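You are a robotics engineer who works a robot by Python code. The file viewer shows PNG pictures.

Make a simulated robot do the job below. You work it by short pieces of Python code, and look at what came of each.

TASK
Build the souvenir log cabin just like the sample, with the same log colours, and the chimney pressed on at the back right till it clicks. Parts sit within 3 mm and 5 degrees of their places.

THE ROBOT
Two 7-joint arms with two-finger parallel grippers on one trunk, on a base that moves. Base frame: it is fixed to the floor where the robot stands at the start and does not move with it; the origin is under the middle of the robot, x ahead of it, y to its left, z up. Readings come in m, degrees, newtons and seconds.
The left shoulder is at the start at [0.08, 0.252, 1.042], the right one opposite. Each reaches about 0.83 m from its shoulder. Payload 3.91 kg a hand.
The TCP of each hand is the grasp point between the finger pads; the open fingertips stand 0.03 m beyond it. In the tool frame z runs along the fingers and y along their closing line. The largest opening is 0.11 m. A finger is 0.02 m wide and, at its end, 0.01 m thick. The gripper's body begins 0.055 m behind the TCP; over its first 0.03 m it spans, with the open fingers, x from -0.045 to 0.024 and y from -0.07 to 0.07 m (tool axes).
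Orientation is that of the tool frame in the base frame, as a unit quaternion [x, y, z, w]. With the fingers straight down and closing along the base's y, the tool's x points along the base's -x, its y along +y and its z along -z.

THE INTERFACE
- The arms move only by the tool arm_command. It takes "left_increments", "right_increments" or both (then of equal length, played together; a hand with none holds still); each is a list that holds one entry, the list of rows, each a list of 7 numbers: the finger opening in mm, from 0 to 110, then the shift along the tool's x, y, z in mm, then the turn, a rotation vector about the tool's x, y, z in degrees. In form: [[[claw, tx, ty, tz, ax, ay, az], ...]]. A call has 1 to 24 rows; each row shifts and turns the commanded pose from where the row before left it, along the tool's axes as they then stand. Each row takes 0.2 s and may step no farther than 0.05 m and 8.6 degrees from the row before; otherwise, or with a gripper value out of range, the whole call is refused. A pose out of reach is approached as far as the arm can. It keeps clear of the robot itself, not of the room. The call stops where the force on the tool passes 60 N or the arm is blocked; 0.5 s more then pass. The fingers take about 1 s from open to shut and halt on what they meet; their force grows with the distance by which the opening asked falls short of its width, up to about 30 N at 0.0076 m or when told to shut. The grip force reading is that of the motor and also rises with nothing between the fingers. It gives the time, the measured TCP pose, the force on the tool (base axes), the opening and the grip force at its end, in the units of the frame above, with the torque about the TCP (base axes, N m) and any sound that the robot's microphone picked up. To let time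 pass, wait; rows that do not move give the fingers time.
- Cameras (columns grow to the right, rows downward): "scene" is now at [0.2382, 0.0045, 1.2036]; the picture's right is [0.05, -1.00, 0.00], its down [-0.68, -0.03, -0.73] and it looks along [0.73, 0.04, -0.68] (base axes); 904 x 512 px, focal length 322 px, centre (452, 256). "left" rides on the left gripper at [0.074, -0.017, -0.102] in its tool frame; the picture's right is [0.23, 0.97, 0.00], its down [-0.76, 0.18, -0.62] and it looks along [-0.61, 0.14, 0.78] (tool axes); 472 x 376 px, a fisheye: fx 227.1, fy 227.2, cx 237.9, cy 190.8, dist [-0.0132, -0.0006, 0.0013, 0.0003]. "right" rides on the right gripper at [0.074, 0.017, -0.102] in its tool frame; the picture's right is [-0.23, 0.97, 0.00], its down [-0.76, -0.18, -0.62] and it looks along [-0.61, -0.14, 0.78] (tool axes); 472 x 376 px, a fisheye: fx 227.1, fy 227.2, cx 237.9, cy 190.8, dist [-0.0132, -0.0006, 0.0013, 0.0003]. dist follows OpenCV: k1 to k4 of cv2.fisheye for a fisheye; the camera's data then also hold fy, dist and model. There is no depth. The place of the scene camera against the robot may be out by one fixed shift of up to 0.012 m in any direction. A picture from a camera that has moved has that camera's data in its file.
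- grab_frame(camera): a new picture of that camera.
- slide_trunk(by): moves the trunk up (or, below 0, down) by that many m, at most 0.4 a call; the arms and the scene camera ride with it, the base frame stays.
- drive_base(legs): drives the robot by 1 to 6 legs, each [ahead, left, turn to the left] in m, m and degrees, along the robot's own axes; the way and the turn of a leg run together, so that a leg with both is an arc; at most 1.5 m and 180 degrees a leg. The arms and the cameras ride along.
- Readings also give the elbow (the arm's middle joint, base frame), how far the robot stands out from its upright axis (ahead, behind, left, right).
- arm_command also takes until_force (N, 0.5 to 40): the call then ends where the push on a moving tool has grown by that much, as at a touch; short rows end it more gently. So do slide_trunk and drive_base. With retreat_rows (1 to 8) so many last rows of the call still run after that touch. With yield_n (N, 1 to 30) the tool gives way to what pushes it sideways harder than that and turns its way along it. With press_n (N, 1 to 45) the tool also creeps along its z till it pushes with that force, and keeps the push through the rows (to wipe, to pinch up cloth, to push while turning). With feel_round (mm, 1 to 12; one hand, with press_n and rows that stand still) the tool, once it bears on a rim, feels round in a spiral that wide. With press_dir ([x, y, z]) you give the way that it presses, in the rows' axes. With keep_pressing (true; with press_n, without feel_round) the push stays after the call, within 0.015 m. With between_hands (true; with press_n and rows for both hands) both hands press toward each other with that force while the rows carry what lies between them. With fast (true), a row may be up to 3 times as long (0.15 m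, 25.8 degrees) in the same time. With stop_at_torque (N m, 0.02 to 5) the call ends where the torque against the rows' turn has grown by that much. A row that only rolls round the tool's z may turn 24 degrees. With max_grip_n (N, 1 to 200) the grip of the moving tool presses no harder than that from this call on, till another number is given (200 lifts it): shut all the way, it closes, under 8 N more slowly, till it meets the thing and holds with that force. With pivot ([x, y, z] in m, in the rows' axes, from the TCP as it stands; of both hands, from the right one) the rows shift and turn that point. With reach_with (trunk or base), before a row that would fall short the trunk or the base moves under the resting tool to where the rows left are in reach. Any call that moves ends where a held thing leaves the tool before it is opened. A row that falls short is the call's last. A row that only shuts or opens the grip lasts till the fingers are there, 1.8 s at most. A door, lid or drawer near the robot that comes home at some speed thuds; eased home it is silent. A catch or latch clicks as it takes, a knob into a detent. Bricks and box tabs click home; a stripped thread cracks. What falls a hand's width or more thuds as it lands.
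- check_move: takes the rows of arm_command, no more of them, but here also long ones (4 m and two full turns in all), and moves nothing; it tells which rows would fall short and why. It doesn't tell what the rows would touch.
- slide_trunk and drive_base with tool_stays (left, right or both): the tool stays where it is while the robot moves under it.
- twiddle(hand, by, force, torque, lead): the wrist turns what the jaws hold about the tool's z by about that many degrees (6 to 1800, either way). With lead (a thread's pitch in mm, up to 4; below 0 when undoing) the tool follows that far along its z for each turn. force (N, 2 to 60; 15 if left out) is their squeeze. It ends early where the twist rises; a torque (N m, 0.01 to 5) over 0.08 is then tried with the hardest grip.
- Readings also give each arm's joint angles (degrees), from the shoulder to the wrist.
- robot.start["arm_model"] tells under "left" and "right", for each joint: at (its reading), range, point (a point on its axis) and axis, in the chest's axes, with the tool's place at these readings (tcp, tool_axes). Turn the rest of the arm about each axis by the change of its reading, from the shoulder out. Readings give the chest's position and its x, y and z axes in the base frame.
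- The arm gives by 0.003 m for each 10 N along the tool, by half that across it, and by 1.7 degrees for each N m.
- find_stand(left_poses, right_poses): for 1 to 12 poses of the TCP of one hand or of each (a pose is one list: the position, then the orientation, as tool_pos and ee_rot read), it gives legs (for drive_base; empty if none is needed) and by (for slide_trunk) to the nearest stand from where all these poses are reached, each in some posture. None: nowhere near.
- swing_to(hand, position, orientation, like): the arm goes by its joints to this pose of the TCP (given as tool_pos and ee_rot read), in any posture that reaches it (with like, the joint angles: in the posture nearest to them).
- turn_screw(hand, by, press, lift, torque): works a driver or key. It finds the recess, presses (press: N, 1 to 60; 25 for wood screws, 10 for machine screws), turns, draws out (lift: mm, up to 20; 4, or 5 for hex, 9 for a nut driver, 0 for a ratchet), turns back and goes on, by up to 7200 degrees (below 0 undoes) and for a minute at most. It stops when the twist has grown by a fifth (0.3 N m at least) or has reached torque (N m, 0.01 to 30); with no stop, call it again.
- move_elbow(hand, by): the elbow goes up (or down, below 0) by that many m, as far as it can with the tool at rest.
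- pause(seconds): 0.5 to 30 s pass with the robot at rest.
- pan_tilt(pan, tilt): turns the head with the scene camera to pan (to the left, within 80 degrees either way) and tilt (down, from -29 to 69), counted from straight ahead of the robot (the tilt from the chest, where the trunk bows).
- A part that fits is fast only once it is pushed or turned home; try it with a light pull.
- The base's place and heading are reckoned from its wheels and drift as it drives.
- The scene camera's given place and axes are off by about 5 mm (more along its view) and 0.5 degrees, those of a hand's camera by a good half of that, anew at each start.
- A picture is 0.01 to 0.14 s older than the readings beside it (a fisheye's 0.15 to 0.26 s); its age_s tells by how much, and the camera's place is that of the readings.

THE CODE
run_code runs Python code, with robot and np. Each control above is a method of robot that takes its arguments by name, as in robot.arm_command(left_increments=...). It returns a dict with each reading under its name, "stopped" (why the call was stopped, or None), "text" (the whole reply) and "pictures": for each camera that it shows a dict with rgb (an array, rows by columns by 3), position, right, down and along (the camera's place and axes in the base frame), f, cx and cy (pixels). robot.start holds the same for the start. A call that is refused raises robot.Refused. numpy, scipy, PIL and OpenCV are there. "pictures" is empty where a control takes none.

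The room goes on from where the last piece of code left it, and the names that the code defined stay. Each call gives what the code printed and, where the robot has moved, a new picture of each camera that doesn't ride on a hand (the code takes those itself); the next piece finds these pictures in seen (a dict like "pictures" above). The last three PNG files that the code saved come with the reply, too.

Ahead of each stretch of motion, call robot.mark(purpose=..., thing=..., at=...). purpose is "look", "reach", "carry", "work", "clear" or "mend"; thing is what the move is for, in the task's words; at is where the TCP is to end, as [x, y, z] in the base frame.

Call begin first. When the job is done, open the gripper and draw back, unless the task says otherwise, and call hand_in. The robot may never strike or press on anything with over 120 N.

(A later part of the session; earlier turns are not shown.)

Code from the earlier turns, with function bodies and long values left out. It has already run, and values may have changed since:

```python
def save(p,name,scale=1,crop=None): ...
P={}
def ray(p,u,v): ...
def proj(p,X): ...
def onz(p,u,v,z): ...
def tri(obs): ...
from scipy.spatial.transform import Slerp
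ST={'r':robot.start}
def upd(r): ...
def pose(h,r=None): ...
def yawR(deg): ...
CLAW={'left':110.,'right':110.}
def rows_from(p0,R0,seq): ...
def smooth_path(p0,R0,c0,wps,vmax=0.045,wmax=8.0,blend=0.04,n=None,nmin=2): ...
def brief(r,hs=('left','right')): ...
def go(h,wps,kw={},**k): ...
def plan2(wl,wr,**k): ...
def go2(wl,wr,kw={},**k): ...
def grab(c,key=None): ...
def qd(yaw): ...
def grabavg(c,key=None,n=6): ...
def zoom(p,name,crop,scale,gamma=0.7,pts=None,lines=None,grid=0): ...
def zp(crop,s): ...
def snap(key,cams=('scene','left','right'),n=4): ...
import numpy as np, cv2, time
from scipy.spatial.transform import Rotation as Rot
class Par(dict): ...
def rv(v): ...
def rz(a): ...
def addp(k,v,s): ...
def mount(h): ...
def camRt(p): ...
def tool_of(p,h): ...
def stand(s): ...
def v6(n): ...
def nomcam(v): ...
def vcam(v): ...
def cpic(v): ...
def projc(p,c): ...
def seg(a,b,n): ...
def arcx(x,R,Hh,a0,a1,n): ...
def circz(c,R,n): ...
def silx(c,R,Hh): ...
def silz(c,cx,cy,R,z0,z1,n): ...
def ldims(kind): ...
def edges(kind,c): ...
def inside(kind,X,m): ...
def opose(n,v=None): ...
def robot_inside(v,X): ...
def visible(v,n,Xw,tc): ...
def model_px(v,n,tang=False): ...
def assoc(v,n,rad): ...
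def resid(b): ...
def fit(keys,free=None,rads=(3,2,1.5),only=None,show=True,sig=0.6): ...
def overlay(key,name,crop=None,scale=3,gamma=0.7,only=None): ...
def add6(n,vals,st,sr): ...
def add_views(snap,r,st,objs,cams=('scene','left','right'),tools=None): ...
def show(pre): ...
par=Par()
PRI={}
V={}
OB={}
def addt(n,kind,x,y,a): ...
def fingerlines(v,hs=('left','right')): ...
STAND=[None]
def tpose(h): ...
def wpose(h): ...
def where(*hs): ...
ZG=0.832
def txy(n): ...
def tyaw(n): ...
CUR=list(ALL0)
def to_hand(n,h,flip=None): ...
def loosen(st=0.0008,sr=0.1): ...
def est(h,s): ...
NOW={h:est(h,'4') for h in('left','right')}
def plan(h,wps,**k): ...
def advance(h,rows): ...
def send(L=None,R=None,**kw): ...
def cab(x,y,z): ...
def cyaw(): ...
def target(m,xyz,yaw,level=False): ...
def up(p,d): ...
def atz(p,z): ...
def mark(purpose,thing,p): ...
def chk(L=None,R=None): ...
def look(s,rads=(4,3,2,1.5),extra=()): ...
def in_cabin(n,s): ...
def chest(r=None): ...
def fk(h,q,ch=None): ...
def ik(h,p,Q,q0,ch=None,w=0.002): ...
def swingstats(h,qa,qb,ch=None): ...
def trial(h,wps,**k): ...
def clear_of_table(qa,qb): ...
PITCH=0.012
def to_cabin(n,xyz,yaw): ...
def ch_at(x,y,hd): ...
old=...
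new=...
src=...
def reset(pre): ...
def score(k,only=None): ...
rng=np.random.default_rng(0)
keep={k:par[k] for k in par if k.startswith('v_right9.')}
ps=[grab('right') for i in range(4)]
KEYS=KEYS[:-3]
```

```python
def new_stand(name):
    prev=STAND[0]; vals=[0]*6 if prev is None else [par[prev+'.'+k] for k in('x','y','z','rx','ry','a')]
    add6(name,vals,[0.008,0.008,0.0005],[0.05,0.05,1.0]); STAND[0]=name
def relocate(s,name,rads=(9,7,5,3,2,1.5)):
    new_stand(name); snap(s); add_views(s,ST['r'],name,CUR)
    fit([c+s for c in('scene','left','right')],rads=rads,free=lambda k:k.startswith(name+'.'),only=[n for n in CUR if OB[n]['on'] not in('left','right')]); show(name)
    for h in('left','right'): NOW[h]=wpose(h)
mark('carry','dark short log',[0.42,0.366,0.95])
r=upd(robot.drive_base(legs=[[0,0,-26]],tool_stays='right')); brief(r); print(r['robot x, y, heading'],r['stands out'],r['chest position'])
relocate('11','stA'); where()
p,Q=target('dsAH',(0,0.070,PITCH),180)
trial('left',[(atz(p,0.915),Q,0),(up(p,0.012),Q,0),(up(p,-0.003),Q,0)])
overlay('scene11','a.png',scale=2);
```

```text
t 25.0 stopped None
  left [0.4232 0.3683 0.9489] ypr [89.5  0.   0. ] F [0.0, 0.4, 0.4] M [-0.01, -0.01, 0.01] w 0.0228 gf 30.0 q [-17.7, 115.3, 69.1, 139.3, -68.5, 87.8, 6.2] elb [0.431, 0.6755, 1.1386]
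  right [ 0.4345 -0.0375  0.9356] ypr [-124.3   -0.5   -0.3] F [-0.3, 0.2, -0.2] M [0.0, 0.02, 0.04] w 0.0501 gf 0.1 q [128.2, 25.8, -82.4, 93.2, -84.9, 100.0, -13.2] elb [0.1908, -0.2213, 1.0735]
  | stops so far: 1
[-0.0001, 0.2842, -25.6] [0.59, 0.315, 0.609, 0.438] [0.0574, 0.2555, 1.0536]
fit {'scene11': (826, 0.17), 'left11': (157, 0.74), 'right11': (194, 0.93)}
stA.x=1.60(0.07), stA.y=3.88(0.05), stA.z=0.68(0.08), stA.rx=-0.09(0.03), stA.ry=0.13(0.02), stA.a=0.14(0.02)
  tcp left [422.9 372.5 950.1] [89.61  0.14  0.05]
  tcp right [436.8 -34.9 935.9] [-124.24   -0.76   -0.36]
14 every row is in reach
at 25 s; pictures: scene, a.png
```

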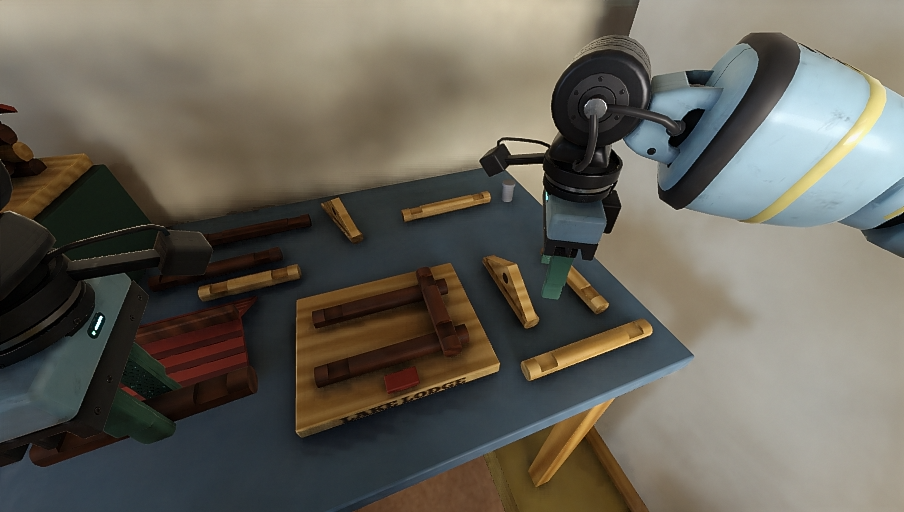

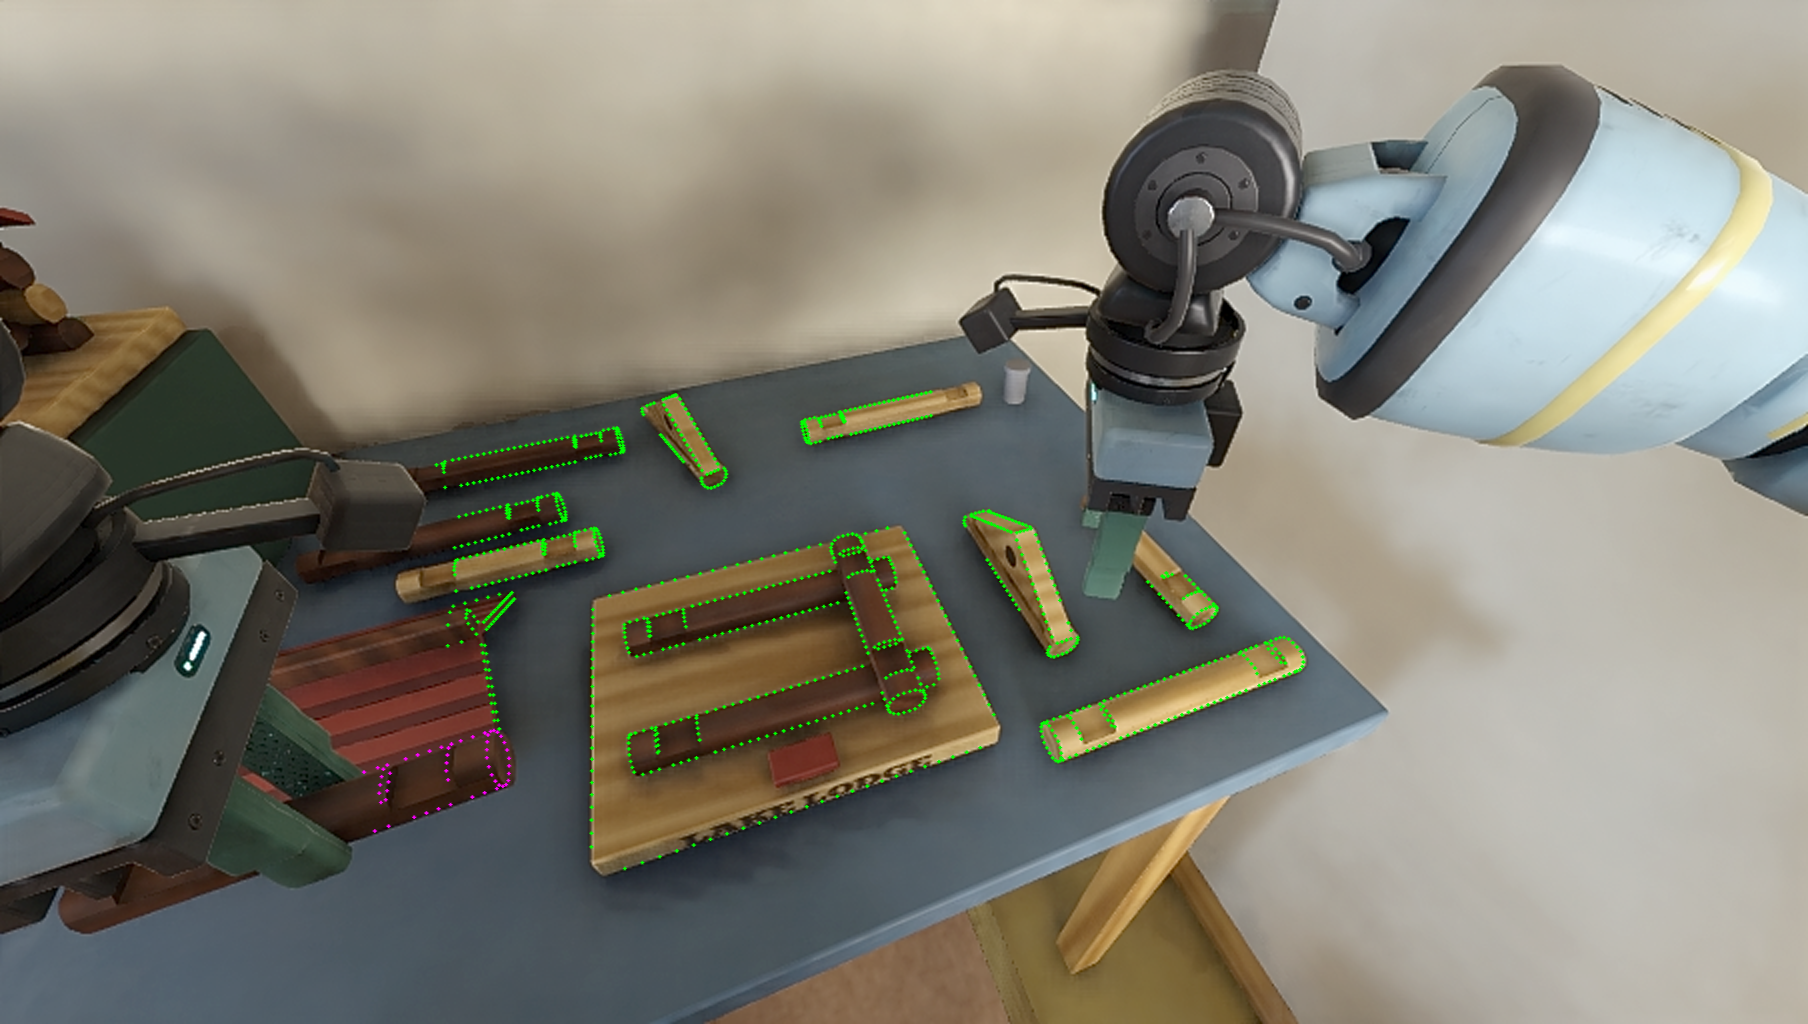

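```python
src=src.replace("o|=(x>-0.1)&(x<0.1)&(y<0.04)","o|=(x>-0.06)&(x<0.1)&(y<0.04)").replace("o|=(np.hypot(x,y)<0.06)&(z<-0.09)","o|=(np.hypot(x,y)<0.05)&(z<-0.09)"); exec(src)
fit(['scene11','left11','right11'],rads=(3,2,1.5),free=lambda k:k.startswith(('stA.','v_scene11.','v_left11.','v_right11.'))); show('stA'); print(score('right11'))
for h in NOW: NOW[h]=est(h,'11')
def still(rows,n=2): return rows+[[rows[-1][0]]+[0.]*6]*n
p,Q=target('dsAH',(0,0.070,PITCH),180)
a=still(plan('left',[(atz(p,0.91),Q,0),(up(p,0.014),Q,0)],blend=0.03))
mark('carry','dark short log',p); r=send(L=a); look('12',rads=(3,2,1.5,1.5)); in_cabin('dsAH','12'); print(score('left12'))
overlay('left12','a.png',(60,0,460,250),4); overlay('scene12','b.png',(230,230,510,440),5);
```

```text
fit {'scene11': (857, 0.12), 'left11': (197, 0.33), 'right11': (281, 0.2)}
stA.x=1.00(0.22), stA.y=1.65(0.22), stA.z=-0.12(0.20), stA.rx=-0.05(0.03), stA.ry=0.09(0.03), stA.a=0.15(0.03)
{'plate': (28, 0.33), 'sillF': (18, 0.28), 'lsB': (59, 0.2), 'llF': (81, 0.26), 'gR': (88, 0.1), 'dsBC': (38, 0.16)}
t 28.2 stopped None
  left [0.5092 0.2323 0.8759] ypr [176.    0.1  -0.2] F [-0.2, -0.2, -0.1] M [-0.02, -0.01, 0.02] w 0.0228 gf 30.0 q [-31.2, 142.3, 62.5, 112.1, -75.1, 73.0, 88.9] elb [0.4955, 0.5287, 1.1491]
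  | left joints allow a turn about the tool's z of: [260.0, -80.0]
  | stops so far: 1
  tcp left [509.6 233.7 876.8] [176.23   0.03  -0.13]
  off aim left [ 2.8 -1.2  0.2] [ 0.13 -0.04  0.2 ]
fit {'scene12': (732, 0.14), 'left12': (248, 0.54), 'right12': (281, 0.2)}
  seen left [508.8 234.5 876.2] [176.14   0.    -0.18] vs aim [ 1.8 -0.6  0.2]
  seen right [435.2 -37.3 935.4] [-124.27   -0.71   -0.38] vs aim [-0.3  0.3  0.1]
dsAH.x=-1.97(0.28), dsAH.y=0.22(0.15), dsAH.z=24.37(0.38), dsAH.rx=-0.17(2.89), dsAH.ry=0.63(0.58), dsAH.a=-180.17(0.15)
   dsAH in cabin [ 2.1  69.42 25.72] [179.98   0.63  -0.35]
{'plate': (46, 0.54), 'sillF': (13, 1.66), 'sillB': (42, 0.47), 'lsB': (37, 0.65), 'llF': (48, 1.23), 'gR': (69, 1.07), 'roof': (63, 0.48), 'dsAH': (42, 0.37), 'dsBC': (40, 0.63)}
at 28 s; pictures: scene, a.png, b.png
```

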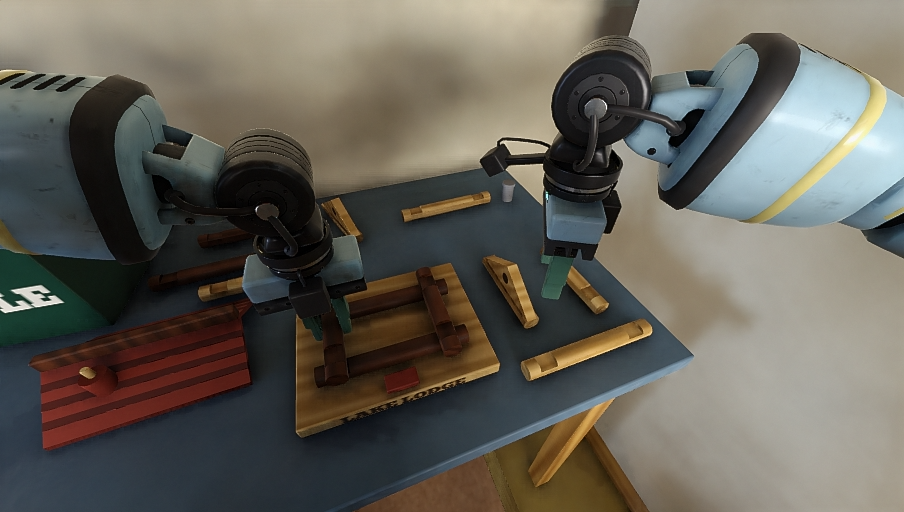

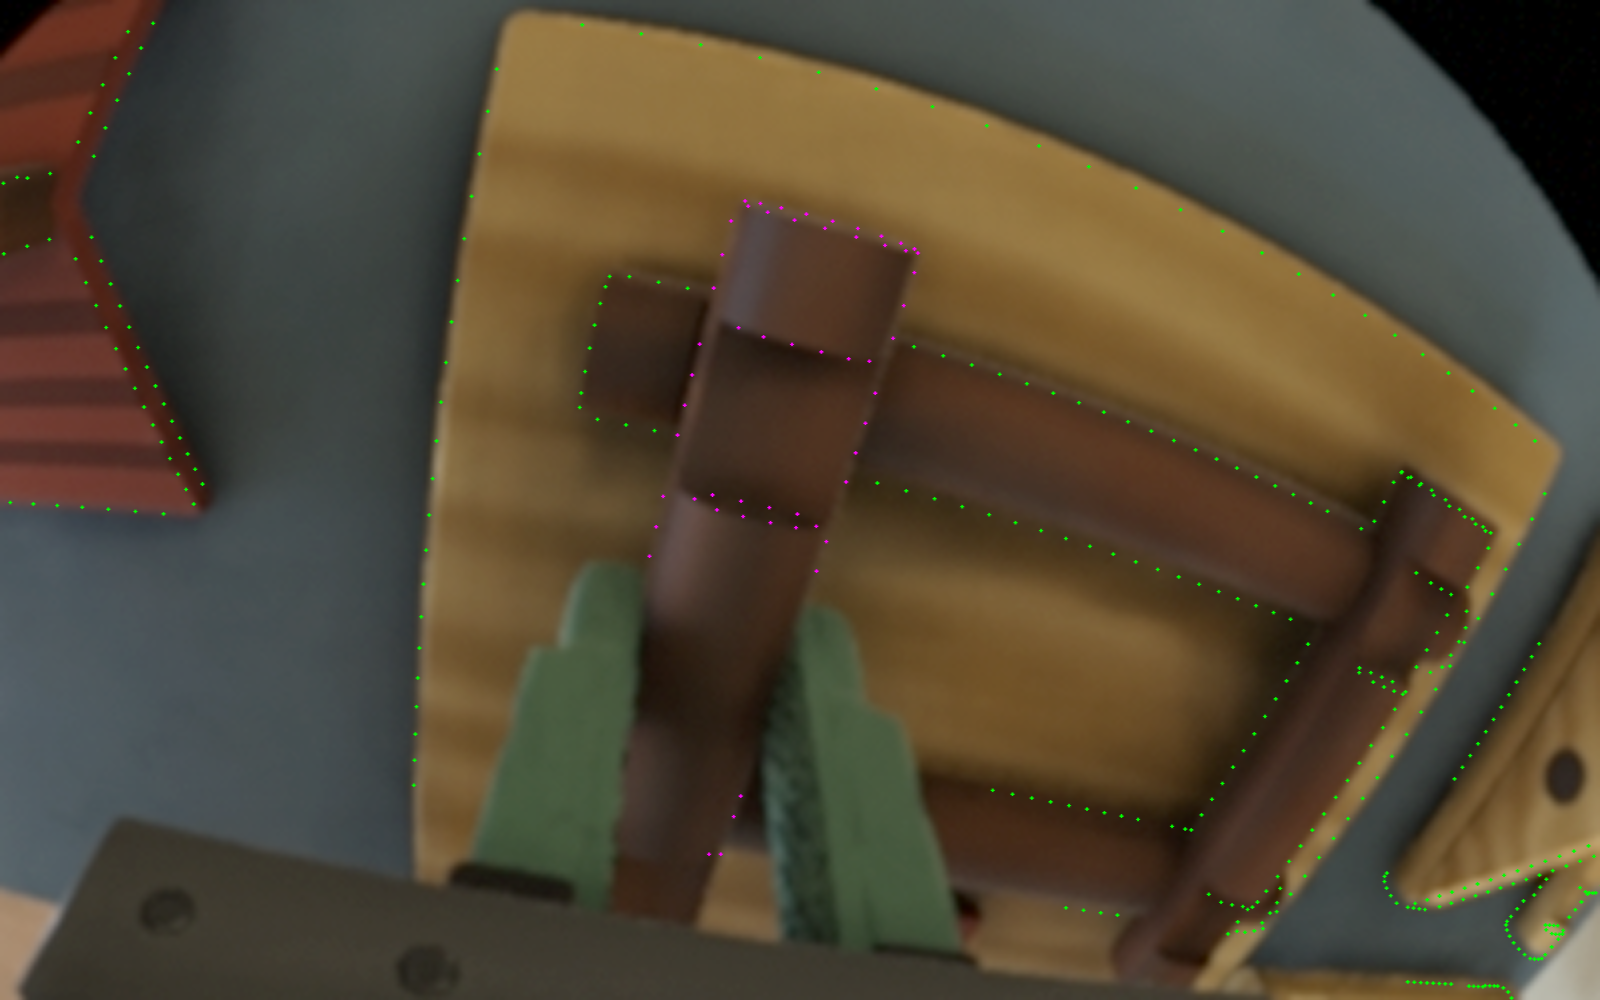

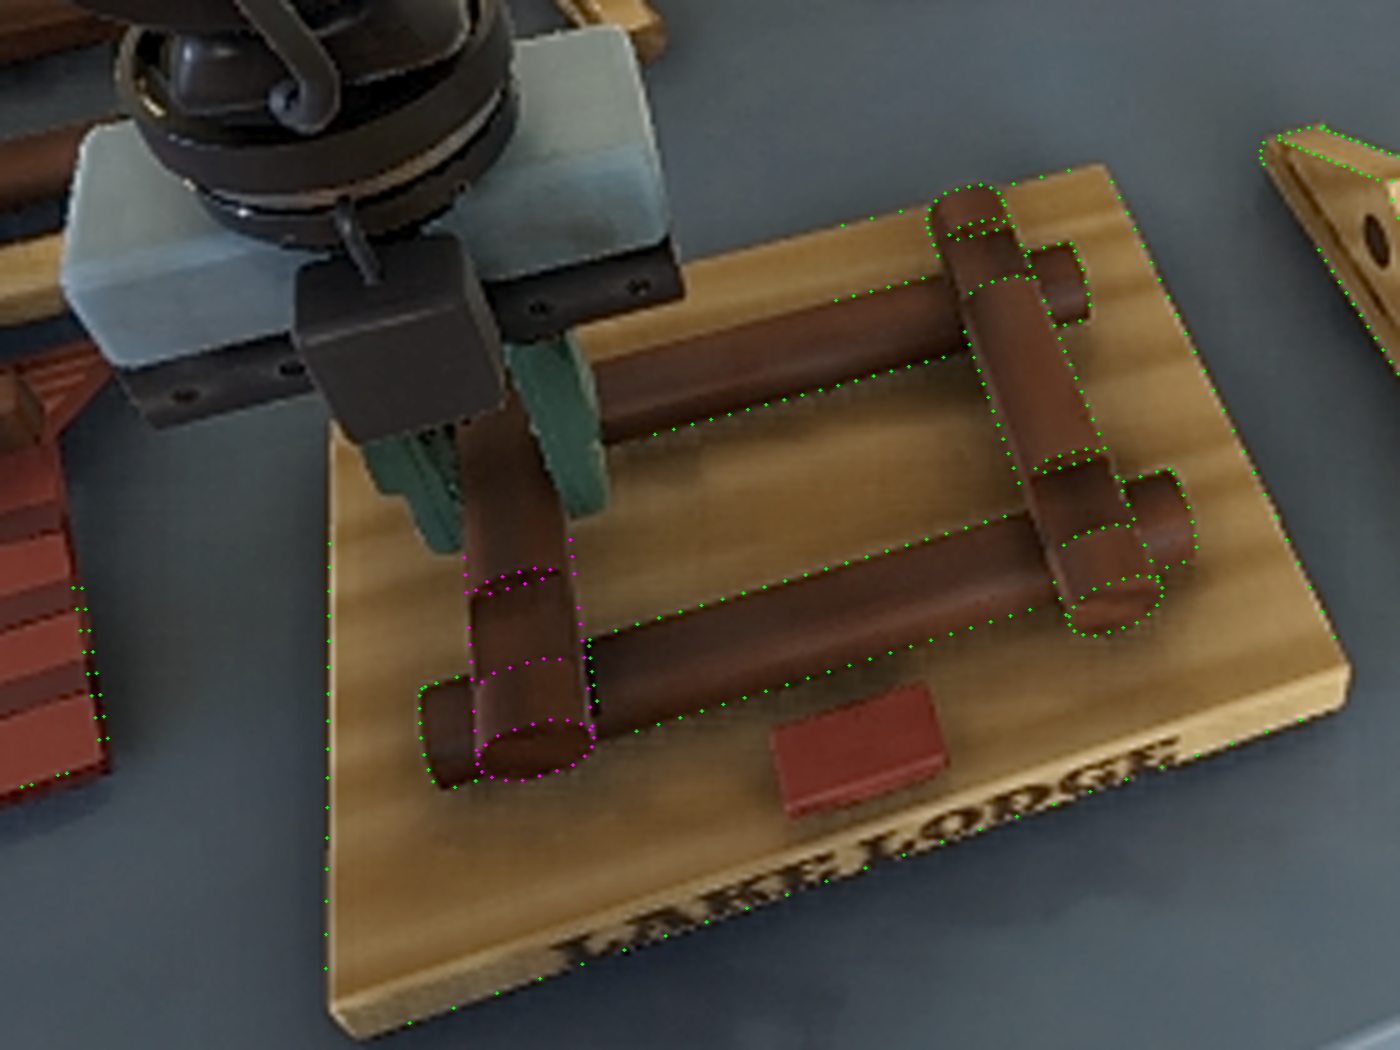

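```python
KEYS=[k for k in KEYS if k not in('right12',)]+['scene11','left11','right11']
V['left12']['skip']=('lsB','llF')
fit(KEYS,rads=(3,2.5,2,1.5,1.5)); show(lambda k:k in('zt','Ph','Oz','SS','SL') or k.startswith(('c_','dsAH','dsBC','plate','v_left','stA')))
in_cabin('dsAH','12'); print(score('left12'))
overlay('left12','a.png',(60,0,460,250),4);
```

```text
fit {'scene0': (578, 0.15), 'left0': (538, 0.32), 'right0': (339, 0.15), 'scene2': (449, 0.13), 'left2': (378, 0.28), 'right2': (241, 0.16), 'scene3': (996, 0.14), 'left3': (160, 0.2), 'right3': (414, 0.18), 'left4': (51, 0.25), 'right4': (236, 0.19), 'scene5': (1222, 0.13), 'scene6': (1022, 0.14), 'right7': (393, 0.12), 'scene8': (1003, 0.14), 'right8': (378, 0.14), 'scene9': (1203, 0.13), 'scene12': (734, 0.12), 'left12': (252, 0.34), 'scene11': (856, 0.11), 'left11': (196, 0.38), 'right11': (282, 0.17)}
zt=797.59(1.15), SS=45.06(0.04), SL=70.05(0.06), Ph=22.51(0.23), c_scene.x=-2.67(0.31), c_scene.y=-4.18(0.86), c_scene.z=3.40(0.83), c_scene.rx=-0.02(0.03), c_scene.ry=0.28(0.04), c_scene.a=0.47(0.03), c_left.x=0.99(0.27), c_left.y=-1.56(0.76), c_left.z=0.29(0.91), c_left.rx=0.04(0.07), c_left.ry=-0.13(0.05), c_left.a=0.14(0.05), c_right.x=0.60(0.21), c_right.y=-0.11(0.75), c_right.z=-0.99(0.90), c_right.rx=-0.24(0.05), c_right.ry=-0.10(0.04), c_right.a=0.10(0.04), plate.x=500.14(0.21), plate.y=165.91(0.19), plate.a=-4.13(0.04), v_left0.x=-0.58(0.59), v_left0.y=0.52(0.58), v_left0.z=0.34(0.40), v_left0.rx=0.04(0.06), v_left0.ry=0.01(0.08), v_left0.a=0.07(0.07), v_left1.x=0.00(0.00), v_left1.y=0.00(0.00), v_left1.z=0.00(0.00), v_left1.rx=0.00(0.00), v_left1.ry=0.00(0.00), v_left1.a=0.00(0.00), v_left2.x=-0.22(0.51), v_left2.y=2.10(0.51), v_left2.z=0.23(0.49), v_left2.rx=0.08(0.06), v_left2.ry=-0.04(0.07), v_left2.a=0.18(0.06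), v_left3.x=-0.87(0.36), v_left3.y=-0.30(0.37), v_left3.z=0.61(0.37), v_left3.rx=0.00(0.09), v_left3.ry=0.05(0.08), v_left3.a=0.05(0.07), Oz=5.63(0.20), dsAH.x=-3.06(0.27), dsAH.y=-0.28(0.24), dsAH.z=23.75(1.15), dsAH.rx=1.48(1.74), dsAH.ry=-0.23(0.21), dsAH.a=-180.02(0.11), v_left4.x=0.50(0.42), v_left4.y=-0.24(0.41), v_left4.z=0.34(0.53), v_left4.rx=-0.01(0.10), v_left4.ry=-0.02(0.10), v_left4.a=-0.00(0.10), v_left5.x=0.00(0.20), v_left5.y=0.16(0.23), v_left5.z=0.07(0.25), v_left5.rx=0.01(0.04), v_left5.ry=0.00(0.04), v_left5.a=-0.00(0.04), v_left6.x=0.04(0.20), v_left6.y=0.11(0.23), v_left6.z=0.08(0.25), v_left6.rx=0.00(0.04), v_left6.ry=-0.00(0.04), v_left6.a=-0.00(0.04), v_left7.x=-0.09(0.24), v_left7.y=-0.04(0.21), v_left7.z=0.02(0.28), v_left7.rx=-0.01(0.04), v_left7.ry=0.01(0.04), v_left7.a=-0.01(0.04), v_left8.x=0.03(0.20), v_left8.y=0.12(0.23), v_left8.z=0.08(0.26), v_left8.rx=0.01(0.04), v_left8.ry=-0.00(0.04), v_left8.a=-0.00(0.04), dsBC.x=0.67(0.11), dsBC.y=-70.20(0.11), dsBC.z=11.53(0.17), dsBC.rx=0.13(0.97), dsBC.ry=0.06(0.14), dsBC.a=-0.19(0.10), v_left9.x=0.01(0.20), v_left9.y=0.14(0.23), v_left9.z=0.08(0.26), v_left9.rx=0.01(0.04), v_left9.ry=0.00(0.04), v_left9.a=-0.00(0.04), v_left10.x=-0.09(0.24), v_left10.y=-0.07(0.21), v_left10.z=-0.01(0.28), v_left10.rx=-0.01(0.04), v_left10.ry=0.01(0.04), v_left10.a=-0.01(0.04), stA.x=0.40(0.23), stA.y=2.20(0.23), stA.z=-0.20(0.20), stA.rx=-0.05(0.03), stA.ry=0.08(0.03), stA.a=0.13(0.03), v_left11.x=-0.06(0.23), v_left11.y=-0.75(0.22), v_left11.z=-0.35(0.24), v_left11.rx=-0.04(0.04), v_left11.ry=0.01(0.04), v_left11.a=0.03(0.04), v_left12.x=-0.49(0.26), v_left12.y=0.30(0.26), v_left12.z=-0.18(0.24), v_left12.rx=0.03(0.04), v_left12.ry=0.02(0.04), v_left12.a=-0.07(0.04)
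   dsAH in cabin [ 0.59 69.53 27.09] [-179.76   -0.21    1.31]
{'plate': (66, 0.3), 'sillF': (18, 0.97), 'sillB': (45, 0.4), 'gR': (68, 0.49), 'roof': (63, 0.57), 'dsAH': (37, 0.45), 'dsBC': (50, 0.18)}
at 28 s; pictures: a.png
```

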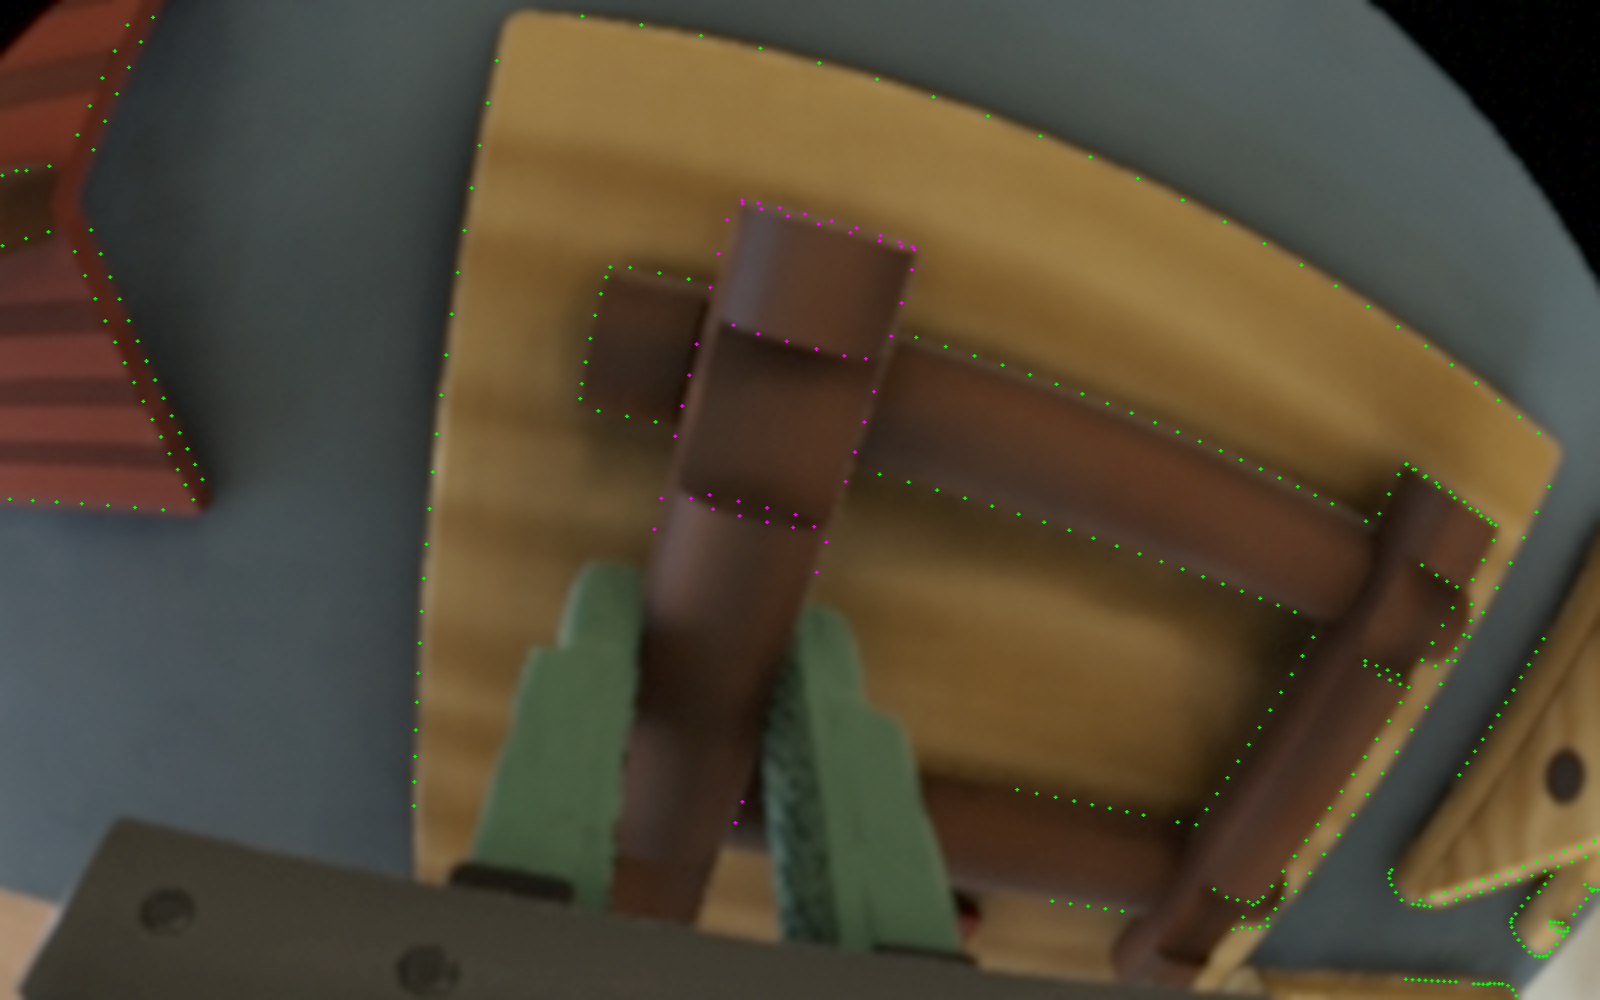

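```python
def seat_rows(h,p,Q,over=0.0025,eng=0.0075):
    p0,Q0=NOW[h]; hgt=p0[2]-p[2]; seq=[]
    n=max(1,int(np.ceil((hgt-eng)/0.004)))
    sl=Slerp([0,1],Rot.concatenate([Q0,Q]))
    for i in range(1,n+1):
        f=min(1,i/max(1,n-1)); q=p0+(p-p0)*f; q[2]=p0[2]+(p[2]+eng-p0[2])*i/n; seq.append((q,sl(f),CLAW[h]))
    m=int(round((eng+over)/0.0025))
    for i in range(1,m+1): seq.append((up(p,eng-(eng+over)*i/m),Q,CLAW[h]))
    return rows_from(p0,Q0,seq)
NOW['left']=est('left','12'); p,Q=target('dsAH',(0,0.070,PITCH),180)
r=send(L=seat_rows('left',p,Q),until_force=4); look('13',rads=(2.5,2,1.5,1.5)); in_cabin('dsAH','13')
overlay('scene13','b.png',(280,260,480,420),6);
```

```text
t 30.0 stopped stopped in row 6 (left hand): the force on the tool changed by as much as was asked; the commanded pose now lies on the row's line, as far along as the tool got
  left [0.507  0.2347 0.8615] ypr [175.6   0.    0. ] F [0.0, 0.5, 0.8] M [0.02, -0.01, 0.0] w 0.0228 gf 30.3 q [-32.3, 142.4, 61.3, 112.6, -76.6, 71.0, 89.2] elb [0.4964, 0.5272, 1.1473]
  | left joints allow a turn about the tool's z of: [260.0, -80.0]
  | stops so far: 1
  | stopped in row 6 (left hand): the force on the tool changed by as much as was asked; the commanded pose now lies on the row's line, as far along as the tool got
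  tcp left [506.6 234.2 861.2] [175.78  -0.06   0.05]
  off aim left [-1.   0.4  2.3] [-0.05  0.06 -0.11]
fit {'scene13': (715, 0.12), 'left13': (242, 0.34), 'right13': (283, 0.16)}
  seen left [507.2 234.8 861.4] [175.87  -0.05  -0.02] vs aim [ 0.3 -0.8  0.2]
  seen right [435.1 -36.9 935. ] [-124.29   -0.69   -0.35] vs aim [-0.1  0.4 -0.4]
dsAH.x=-3.07(0.30), dsAH.y=-0.06(0.14), dsAH.z=23.42(0.37), dsAH.rx=-0.34(2.91), dsAH.ry=-0.26(0.60), dsAH.a=-180.31(0.15)
   dsAH in cabin [-0.72 69.37 12.25] [179.69  -0.3   -0.37]
at 30 s; pictures: scene, b.png
```

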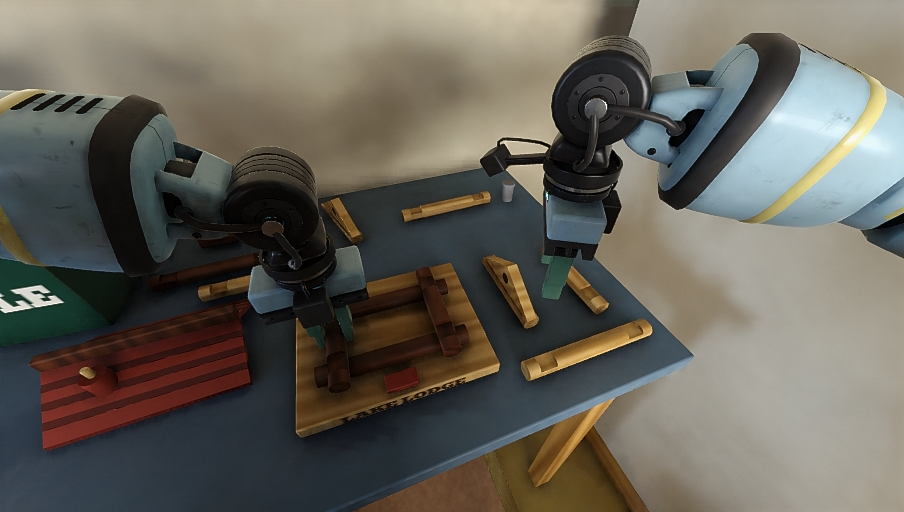

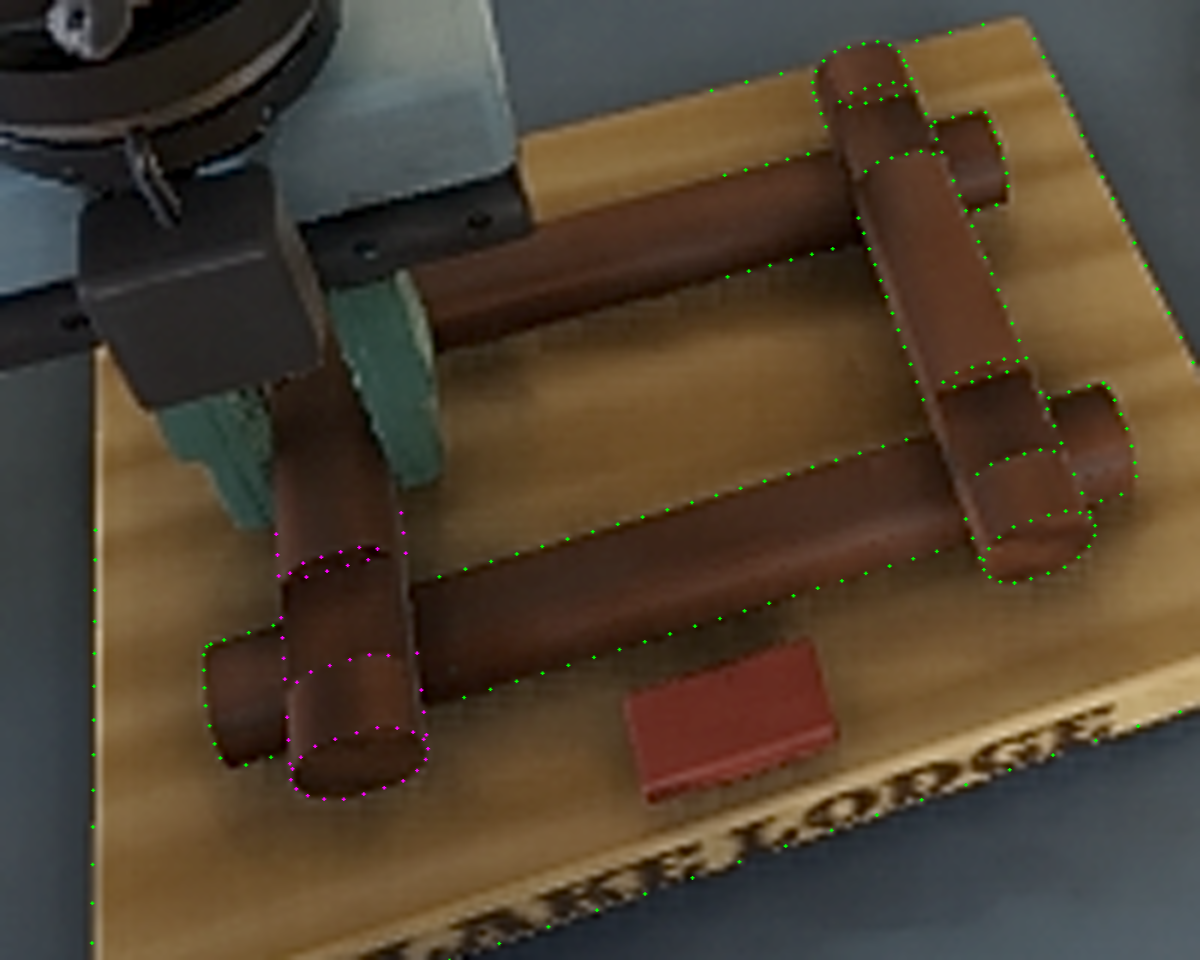

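```python
p0,Q0=NOW['left']; CLAW['left']=44
a=[[44.]+[0.]*6]+plan('left',[(atz(p0,0.92),Q0,44),([0.46,0.44,0.97],Q0,44)],blend=0.025)
def grasp_rows(h,wps,g,Q,op=46,app=0.03,**k):
    """flowing way to a point above the grasp, then straight down, easing out"""
    p0,Q0=NOW[h]; seq=smooth_path(p0,Q0,CLAW[h],wps+[(up(g,app+0.025),Q,op),(up(g,0.012),Q,op)],blend=0.025,**k)
    seq+=[(up(g,0.003),Q,op),(np.array(g),Q,op)]
    return rows_from(p0,Q0,seq)+[[0.]*7]
g=txy('llF')+[ZG]; b=grasp_rows('right',[],g,yawR(tyaw('llF')-180))
if chk(L=a) and chk(R=b):
    mark('clear','dark short log',[0.46,0.44,0.97]); r=send(L=a); to_cabin('dsA',(-0.0005,0.0695,PITCH),0)
    mark('reach','light long log',g); r=send(R=b); print(r['stands out'])
    to_hand('llF','right'); look('14',rads=(3,2,1.5,1.5)); fit(['scene14','left14'],rads=(1.5,1.5),free=lambda k:k.startswith('dsAC.')); show('dsAC')
    overlay('right14','a.png',(0,0,472,280),3);overlay('scene14','b.png',(280,240,700,440),4);
```

```text
check 9 every row is in reach
check 10 every row is in reach
t 32.5 stopped None
  left [0.4614 0.4402 0.9706] ypr [175.5   0.    0.1] F [-0.2, -0.8, -0.9] M [0.02, 0.0, -0.03] w 0.044 gf 0.0 q [-7.4, 101.7, 62.1, 134.1, -69.0, 98.2, 76.3] elb [0.3849, 0.7318, 1.1077]
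  | left joints allow a turn about the tool's z of: [250.0, -90.0]
  | stops so far: 1
  tcp left [460.  441.  970.3] [175.76   0.03   0.14]
  off aim left [0.7 1.7 0.3] [-0.17 -0.06 -0.11]
t 35.3 stopped None
  right [ 0.3689 -0.0817  0.833 ] ypr [-93.4  -0.2   0.2] F [0.3, -0.4, 0.4] M [0.0, 0.02, 0.0] w 0.0229 gf 30.4 q [116.8, 40.4, -85.4, 109.9, -94.7, 92.0, -43.1] elb [0.124, -0.2729, 1.0126]
  | right joints allow a turn about the tool's z of: [210.0, -120.0]
  | stops so far: 1
  tcp right [368.3 -78.7 833.4] [-93.24  -0.24   0.12]
  off aim right [ 0.2 -1.2  1.3] [-0.25 -0.1  -0.15]
[0.549, 0.315, 0.643, 0.51]
llFH [ 0.799   0.5128 24.1764]
fit {'scene14': (1029, 0.13), 'left14': (295, 0.42), 'right14': (110, 0.26)}
  seen left [461.7 441.4 969.9] [175.9    0.11   0.01] vs aim [ 1.7  1.4 -0.1]
  seen right [367.7 -78.3 833.2] [-93.24  -0.21   0.08] vs aim [-1.1 -0.2  1.2]
llFH.x=0.40(0.12), llFH.y=0.08(0.15), llFH.z=24.07(0.60), llFH.rx=0.05(2.95), llFH.ry=-0.11(0.45), llFH.a=0.04(0.13)
fit {'scene14': (1029, 0.13), 'left14': (294, 0.42)}
dsAC.x=-0.25(0.25), dsAC.y=69.81(0.13), dsAC.z=11.61(0.31), dsAC.rx=0.01(0.99), dsAC.ry=-0.05(0.23), dsAC.a=-0.23(0.16)
at 35 s; pictures: scene, a.png, b.png
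```

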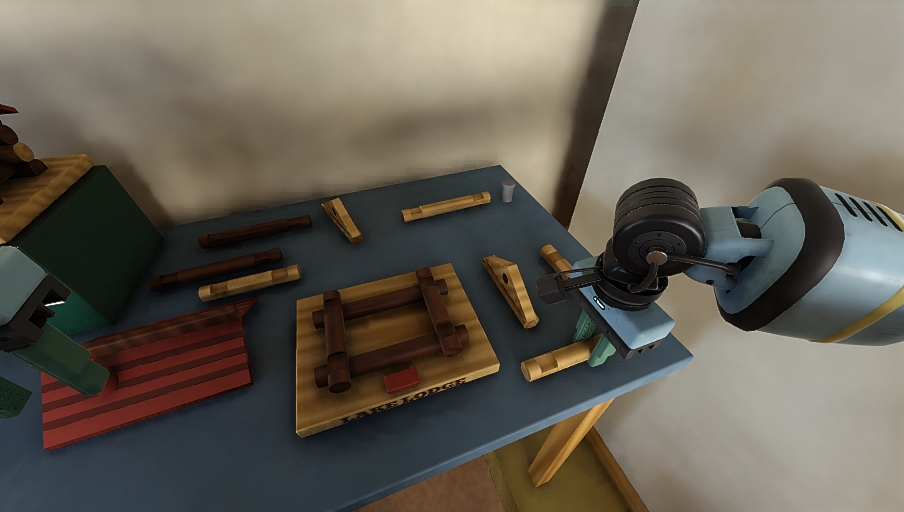

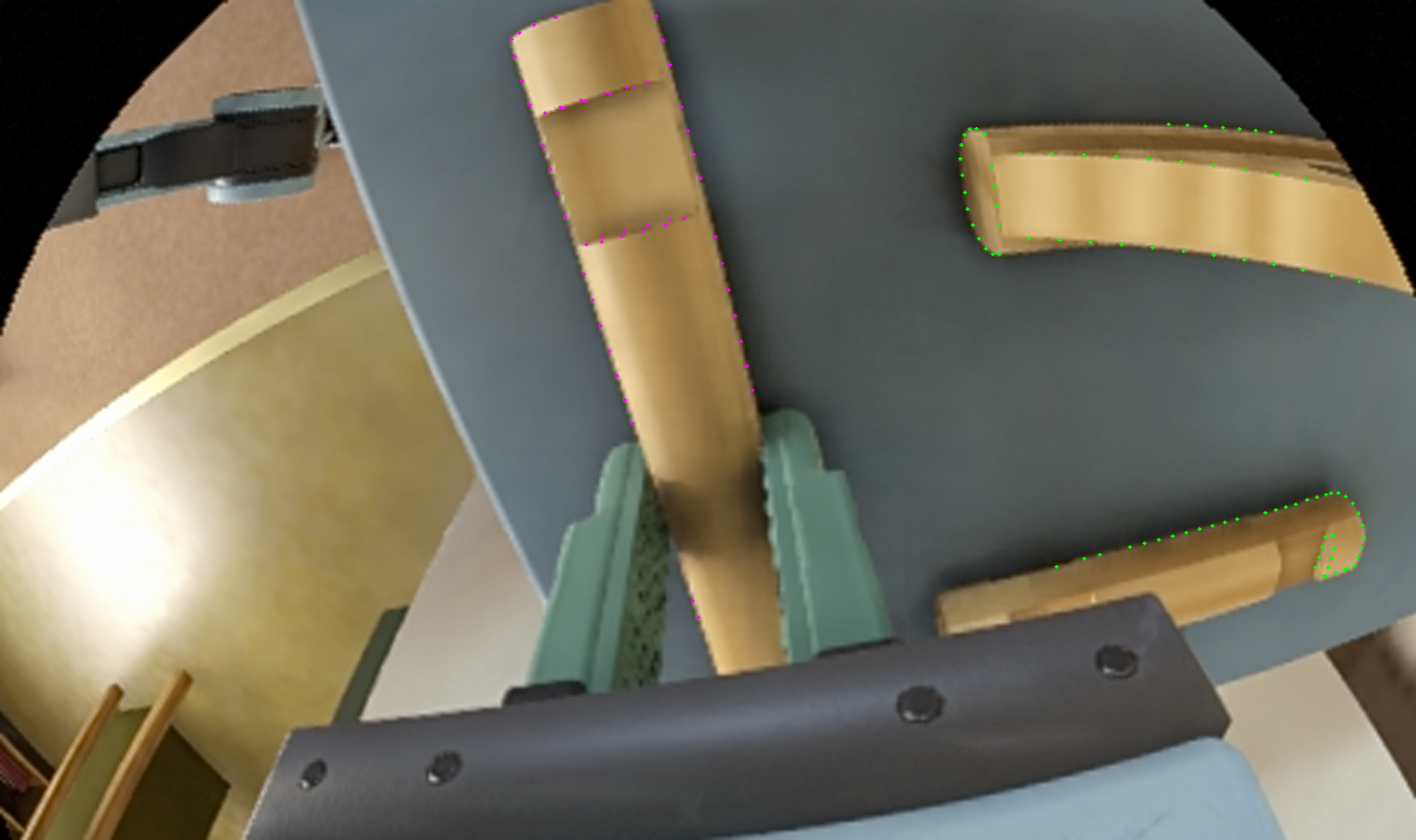

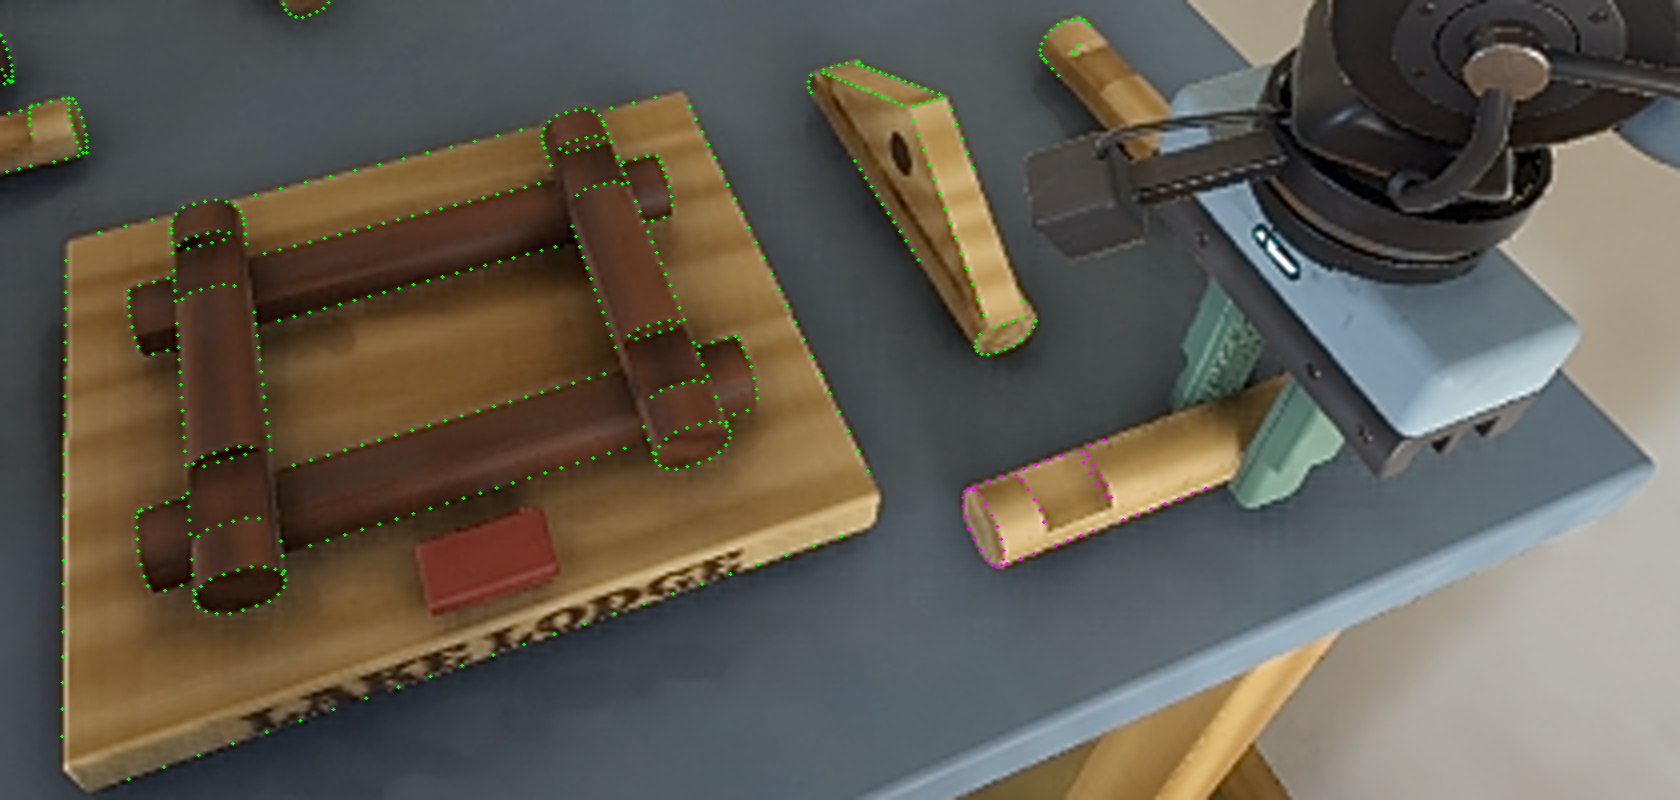

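```python
def carry(m,xyz,yaw,thing,zt0,zt1=None,via=(),hover=0.014,**k):
    h=OB[m]['on']; p,Q=target(m,xyz,yaw); p0,Q0=NOW[h]
    rows=still(plan(h,[(atz(p0,zt0),Q0,0),*via,(atz(p,zt1 or zt0),Q,0),(up(p,hover),Q,0)],blend=0.03,**k))
    kw={'L' if h=='left' else 'R':rows}
    assert chk(**kw)
    mark('carry',thing,p); r=send(**kw); assert not r['stopped']; return r
def cabcrop(key,m=25,hgt=0.08):
    q=proj(cpic(key),[cab(x,y,z) for x in(-.1,.1) for y in(-.125,.125) for z in(-.01,hgt)]); lo=np.maximum(q.min(0)-m,0).astype(int); hi=np.minimum(q.max(0)+m,[904,512]).astype(int)
    return (lo[0],lo[1],hi[0],hi[1])
def pics(s,h='right'):
    overlay(h+s,'a.png',(20,0,452,260),3); c=cabcrop('scene'+s); overlay('scene'+s,'b.png',c,int(min(6,1300//(c[2]-c[0]))))
carry('llFH',(-0.045,0,2*PITCH),-90,'light long log',0.905,0.915)
look('15',rads=(3,2,1.5,1.5)); in_cabin('llFH','15'); print(score('right15')); pics('15')
```

```text
check 12 every row is in reach
t 37.8 stopped None
  right [0.4549 0.1672 0.8868] ypr [-93.9   0.2   0.1] F [-0.5, -0.8, 0.0] M [0.02, 0.01, 0.0] w 0.0229 gf 30.7 q [124.8, -1.7, -85.8, 84.6, -89.0, 94.1, -25.4] elb [0.2795, -0.085, 1.0516]
  | right joints allow a turn about the tool's z of: [200.0, -140.0]
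  | stops so far: 1
  tcp right [455.6 168.  887.1] [-93.76   0.14   0.03]
  off aim right [ 0.6 -0.  -0.9] [ 0.14 -0.04  0.41]
fit {'scene15': (412, 0.12), 'left15': (246, 0.43), 'right15': (231, 0.22)}
  seen left [461.6 441.5 970. ] [175.87   0.11   0.03] vs aim [-0.1  0.   0.1]
  seen right [455.7 169.1 886.7] [-93.77   0.19   0.04] vs aim [ 0.8  0.3 -1.1]
llFH.x=0.44(0.10), llFH.y=0.13(0.10), llFH.z=24.13(0.30), llFH.rx=-0.42(2.84), llFH.ry=0.09(0.21), llFH.a=0.09(0.09)
   llFH in cabin [-44.12   0.52  36.83] [90.45 -0.1  -0.46]
{'plate': (33, 0.35), 'sillB': (44, 0.31), 'llB': (49, 0.11), 'dsBC': (13, 0.48), 'dsAC': (76, 0.29), 'llFH': (58, 0.29)}
at 38 s; pictures: scene, a.png, b.png
```

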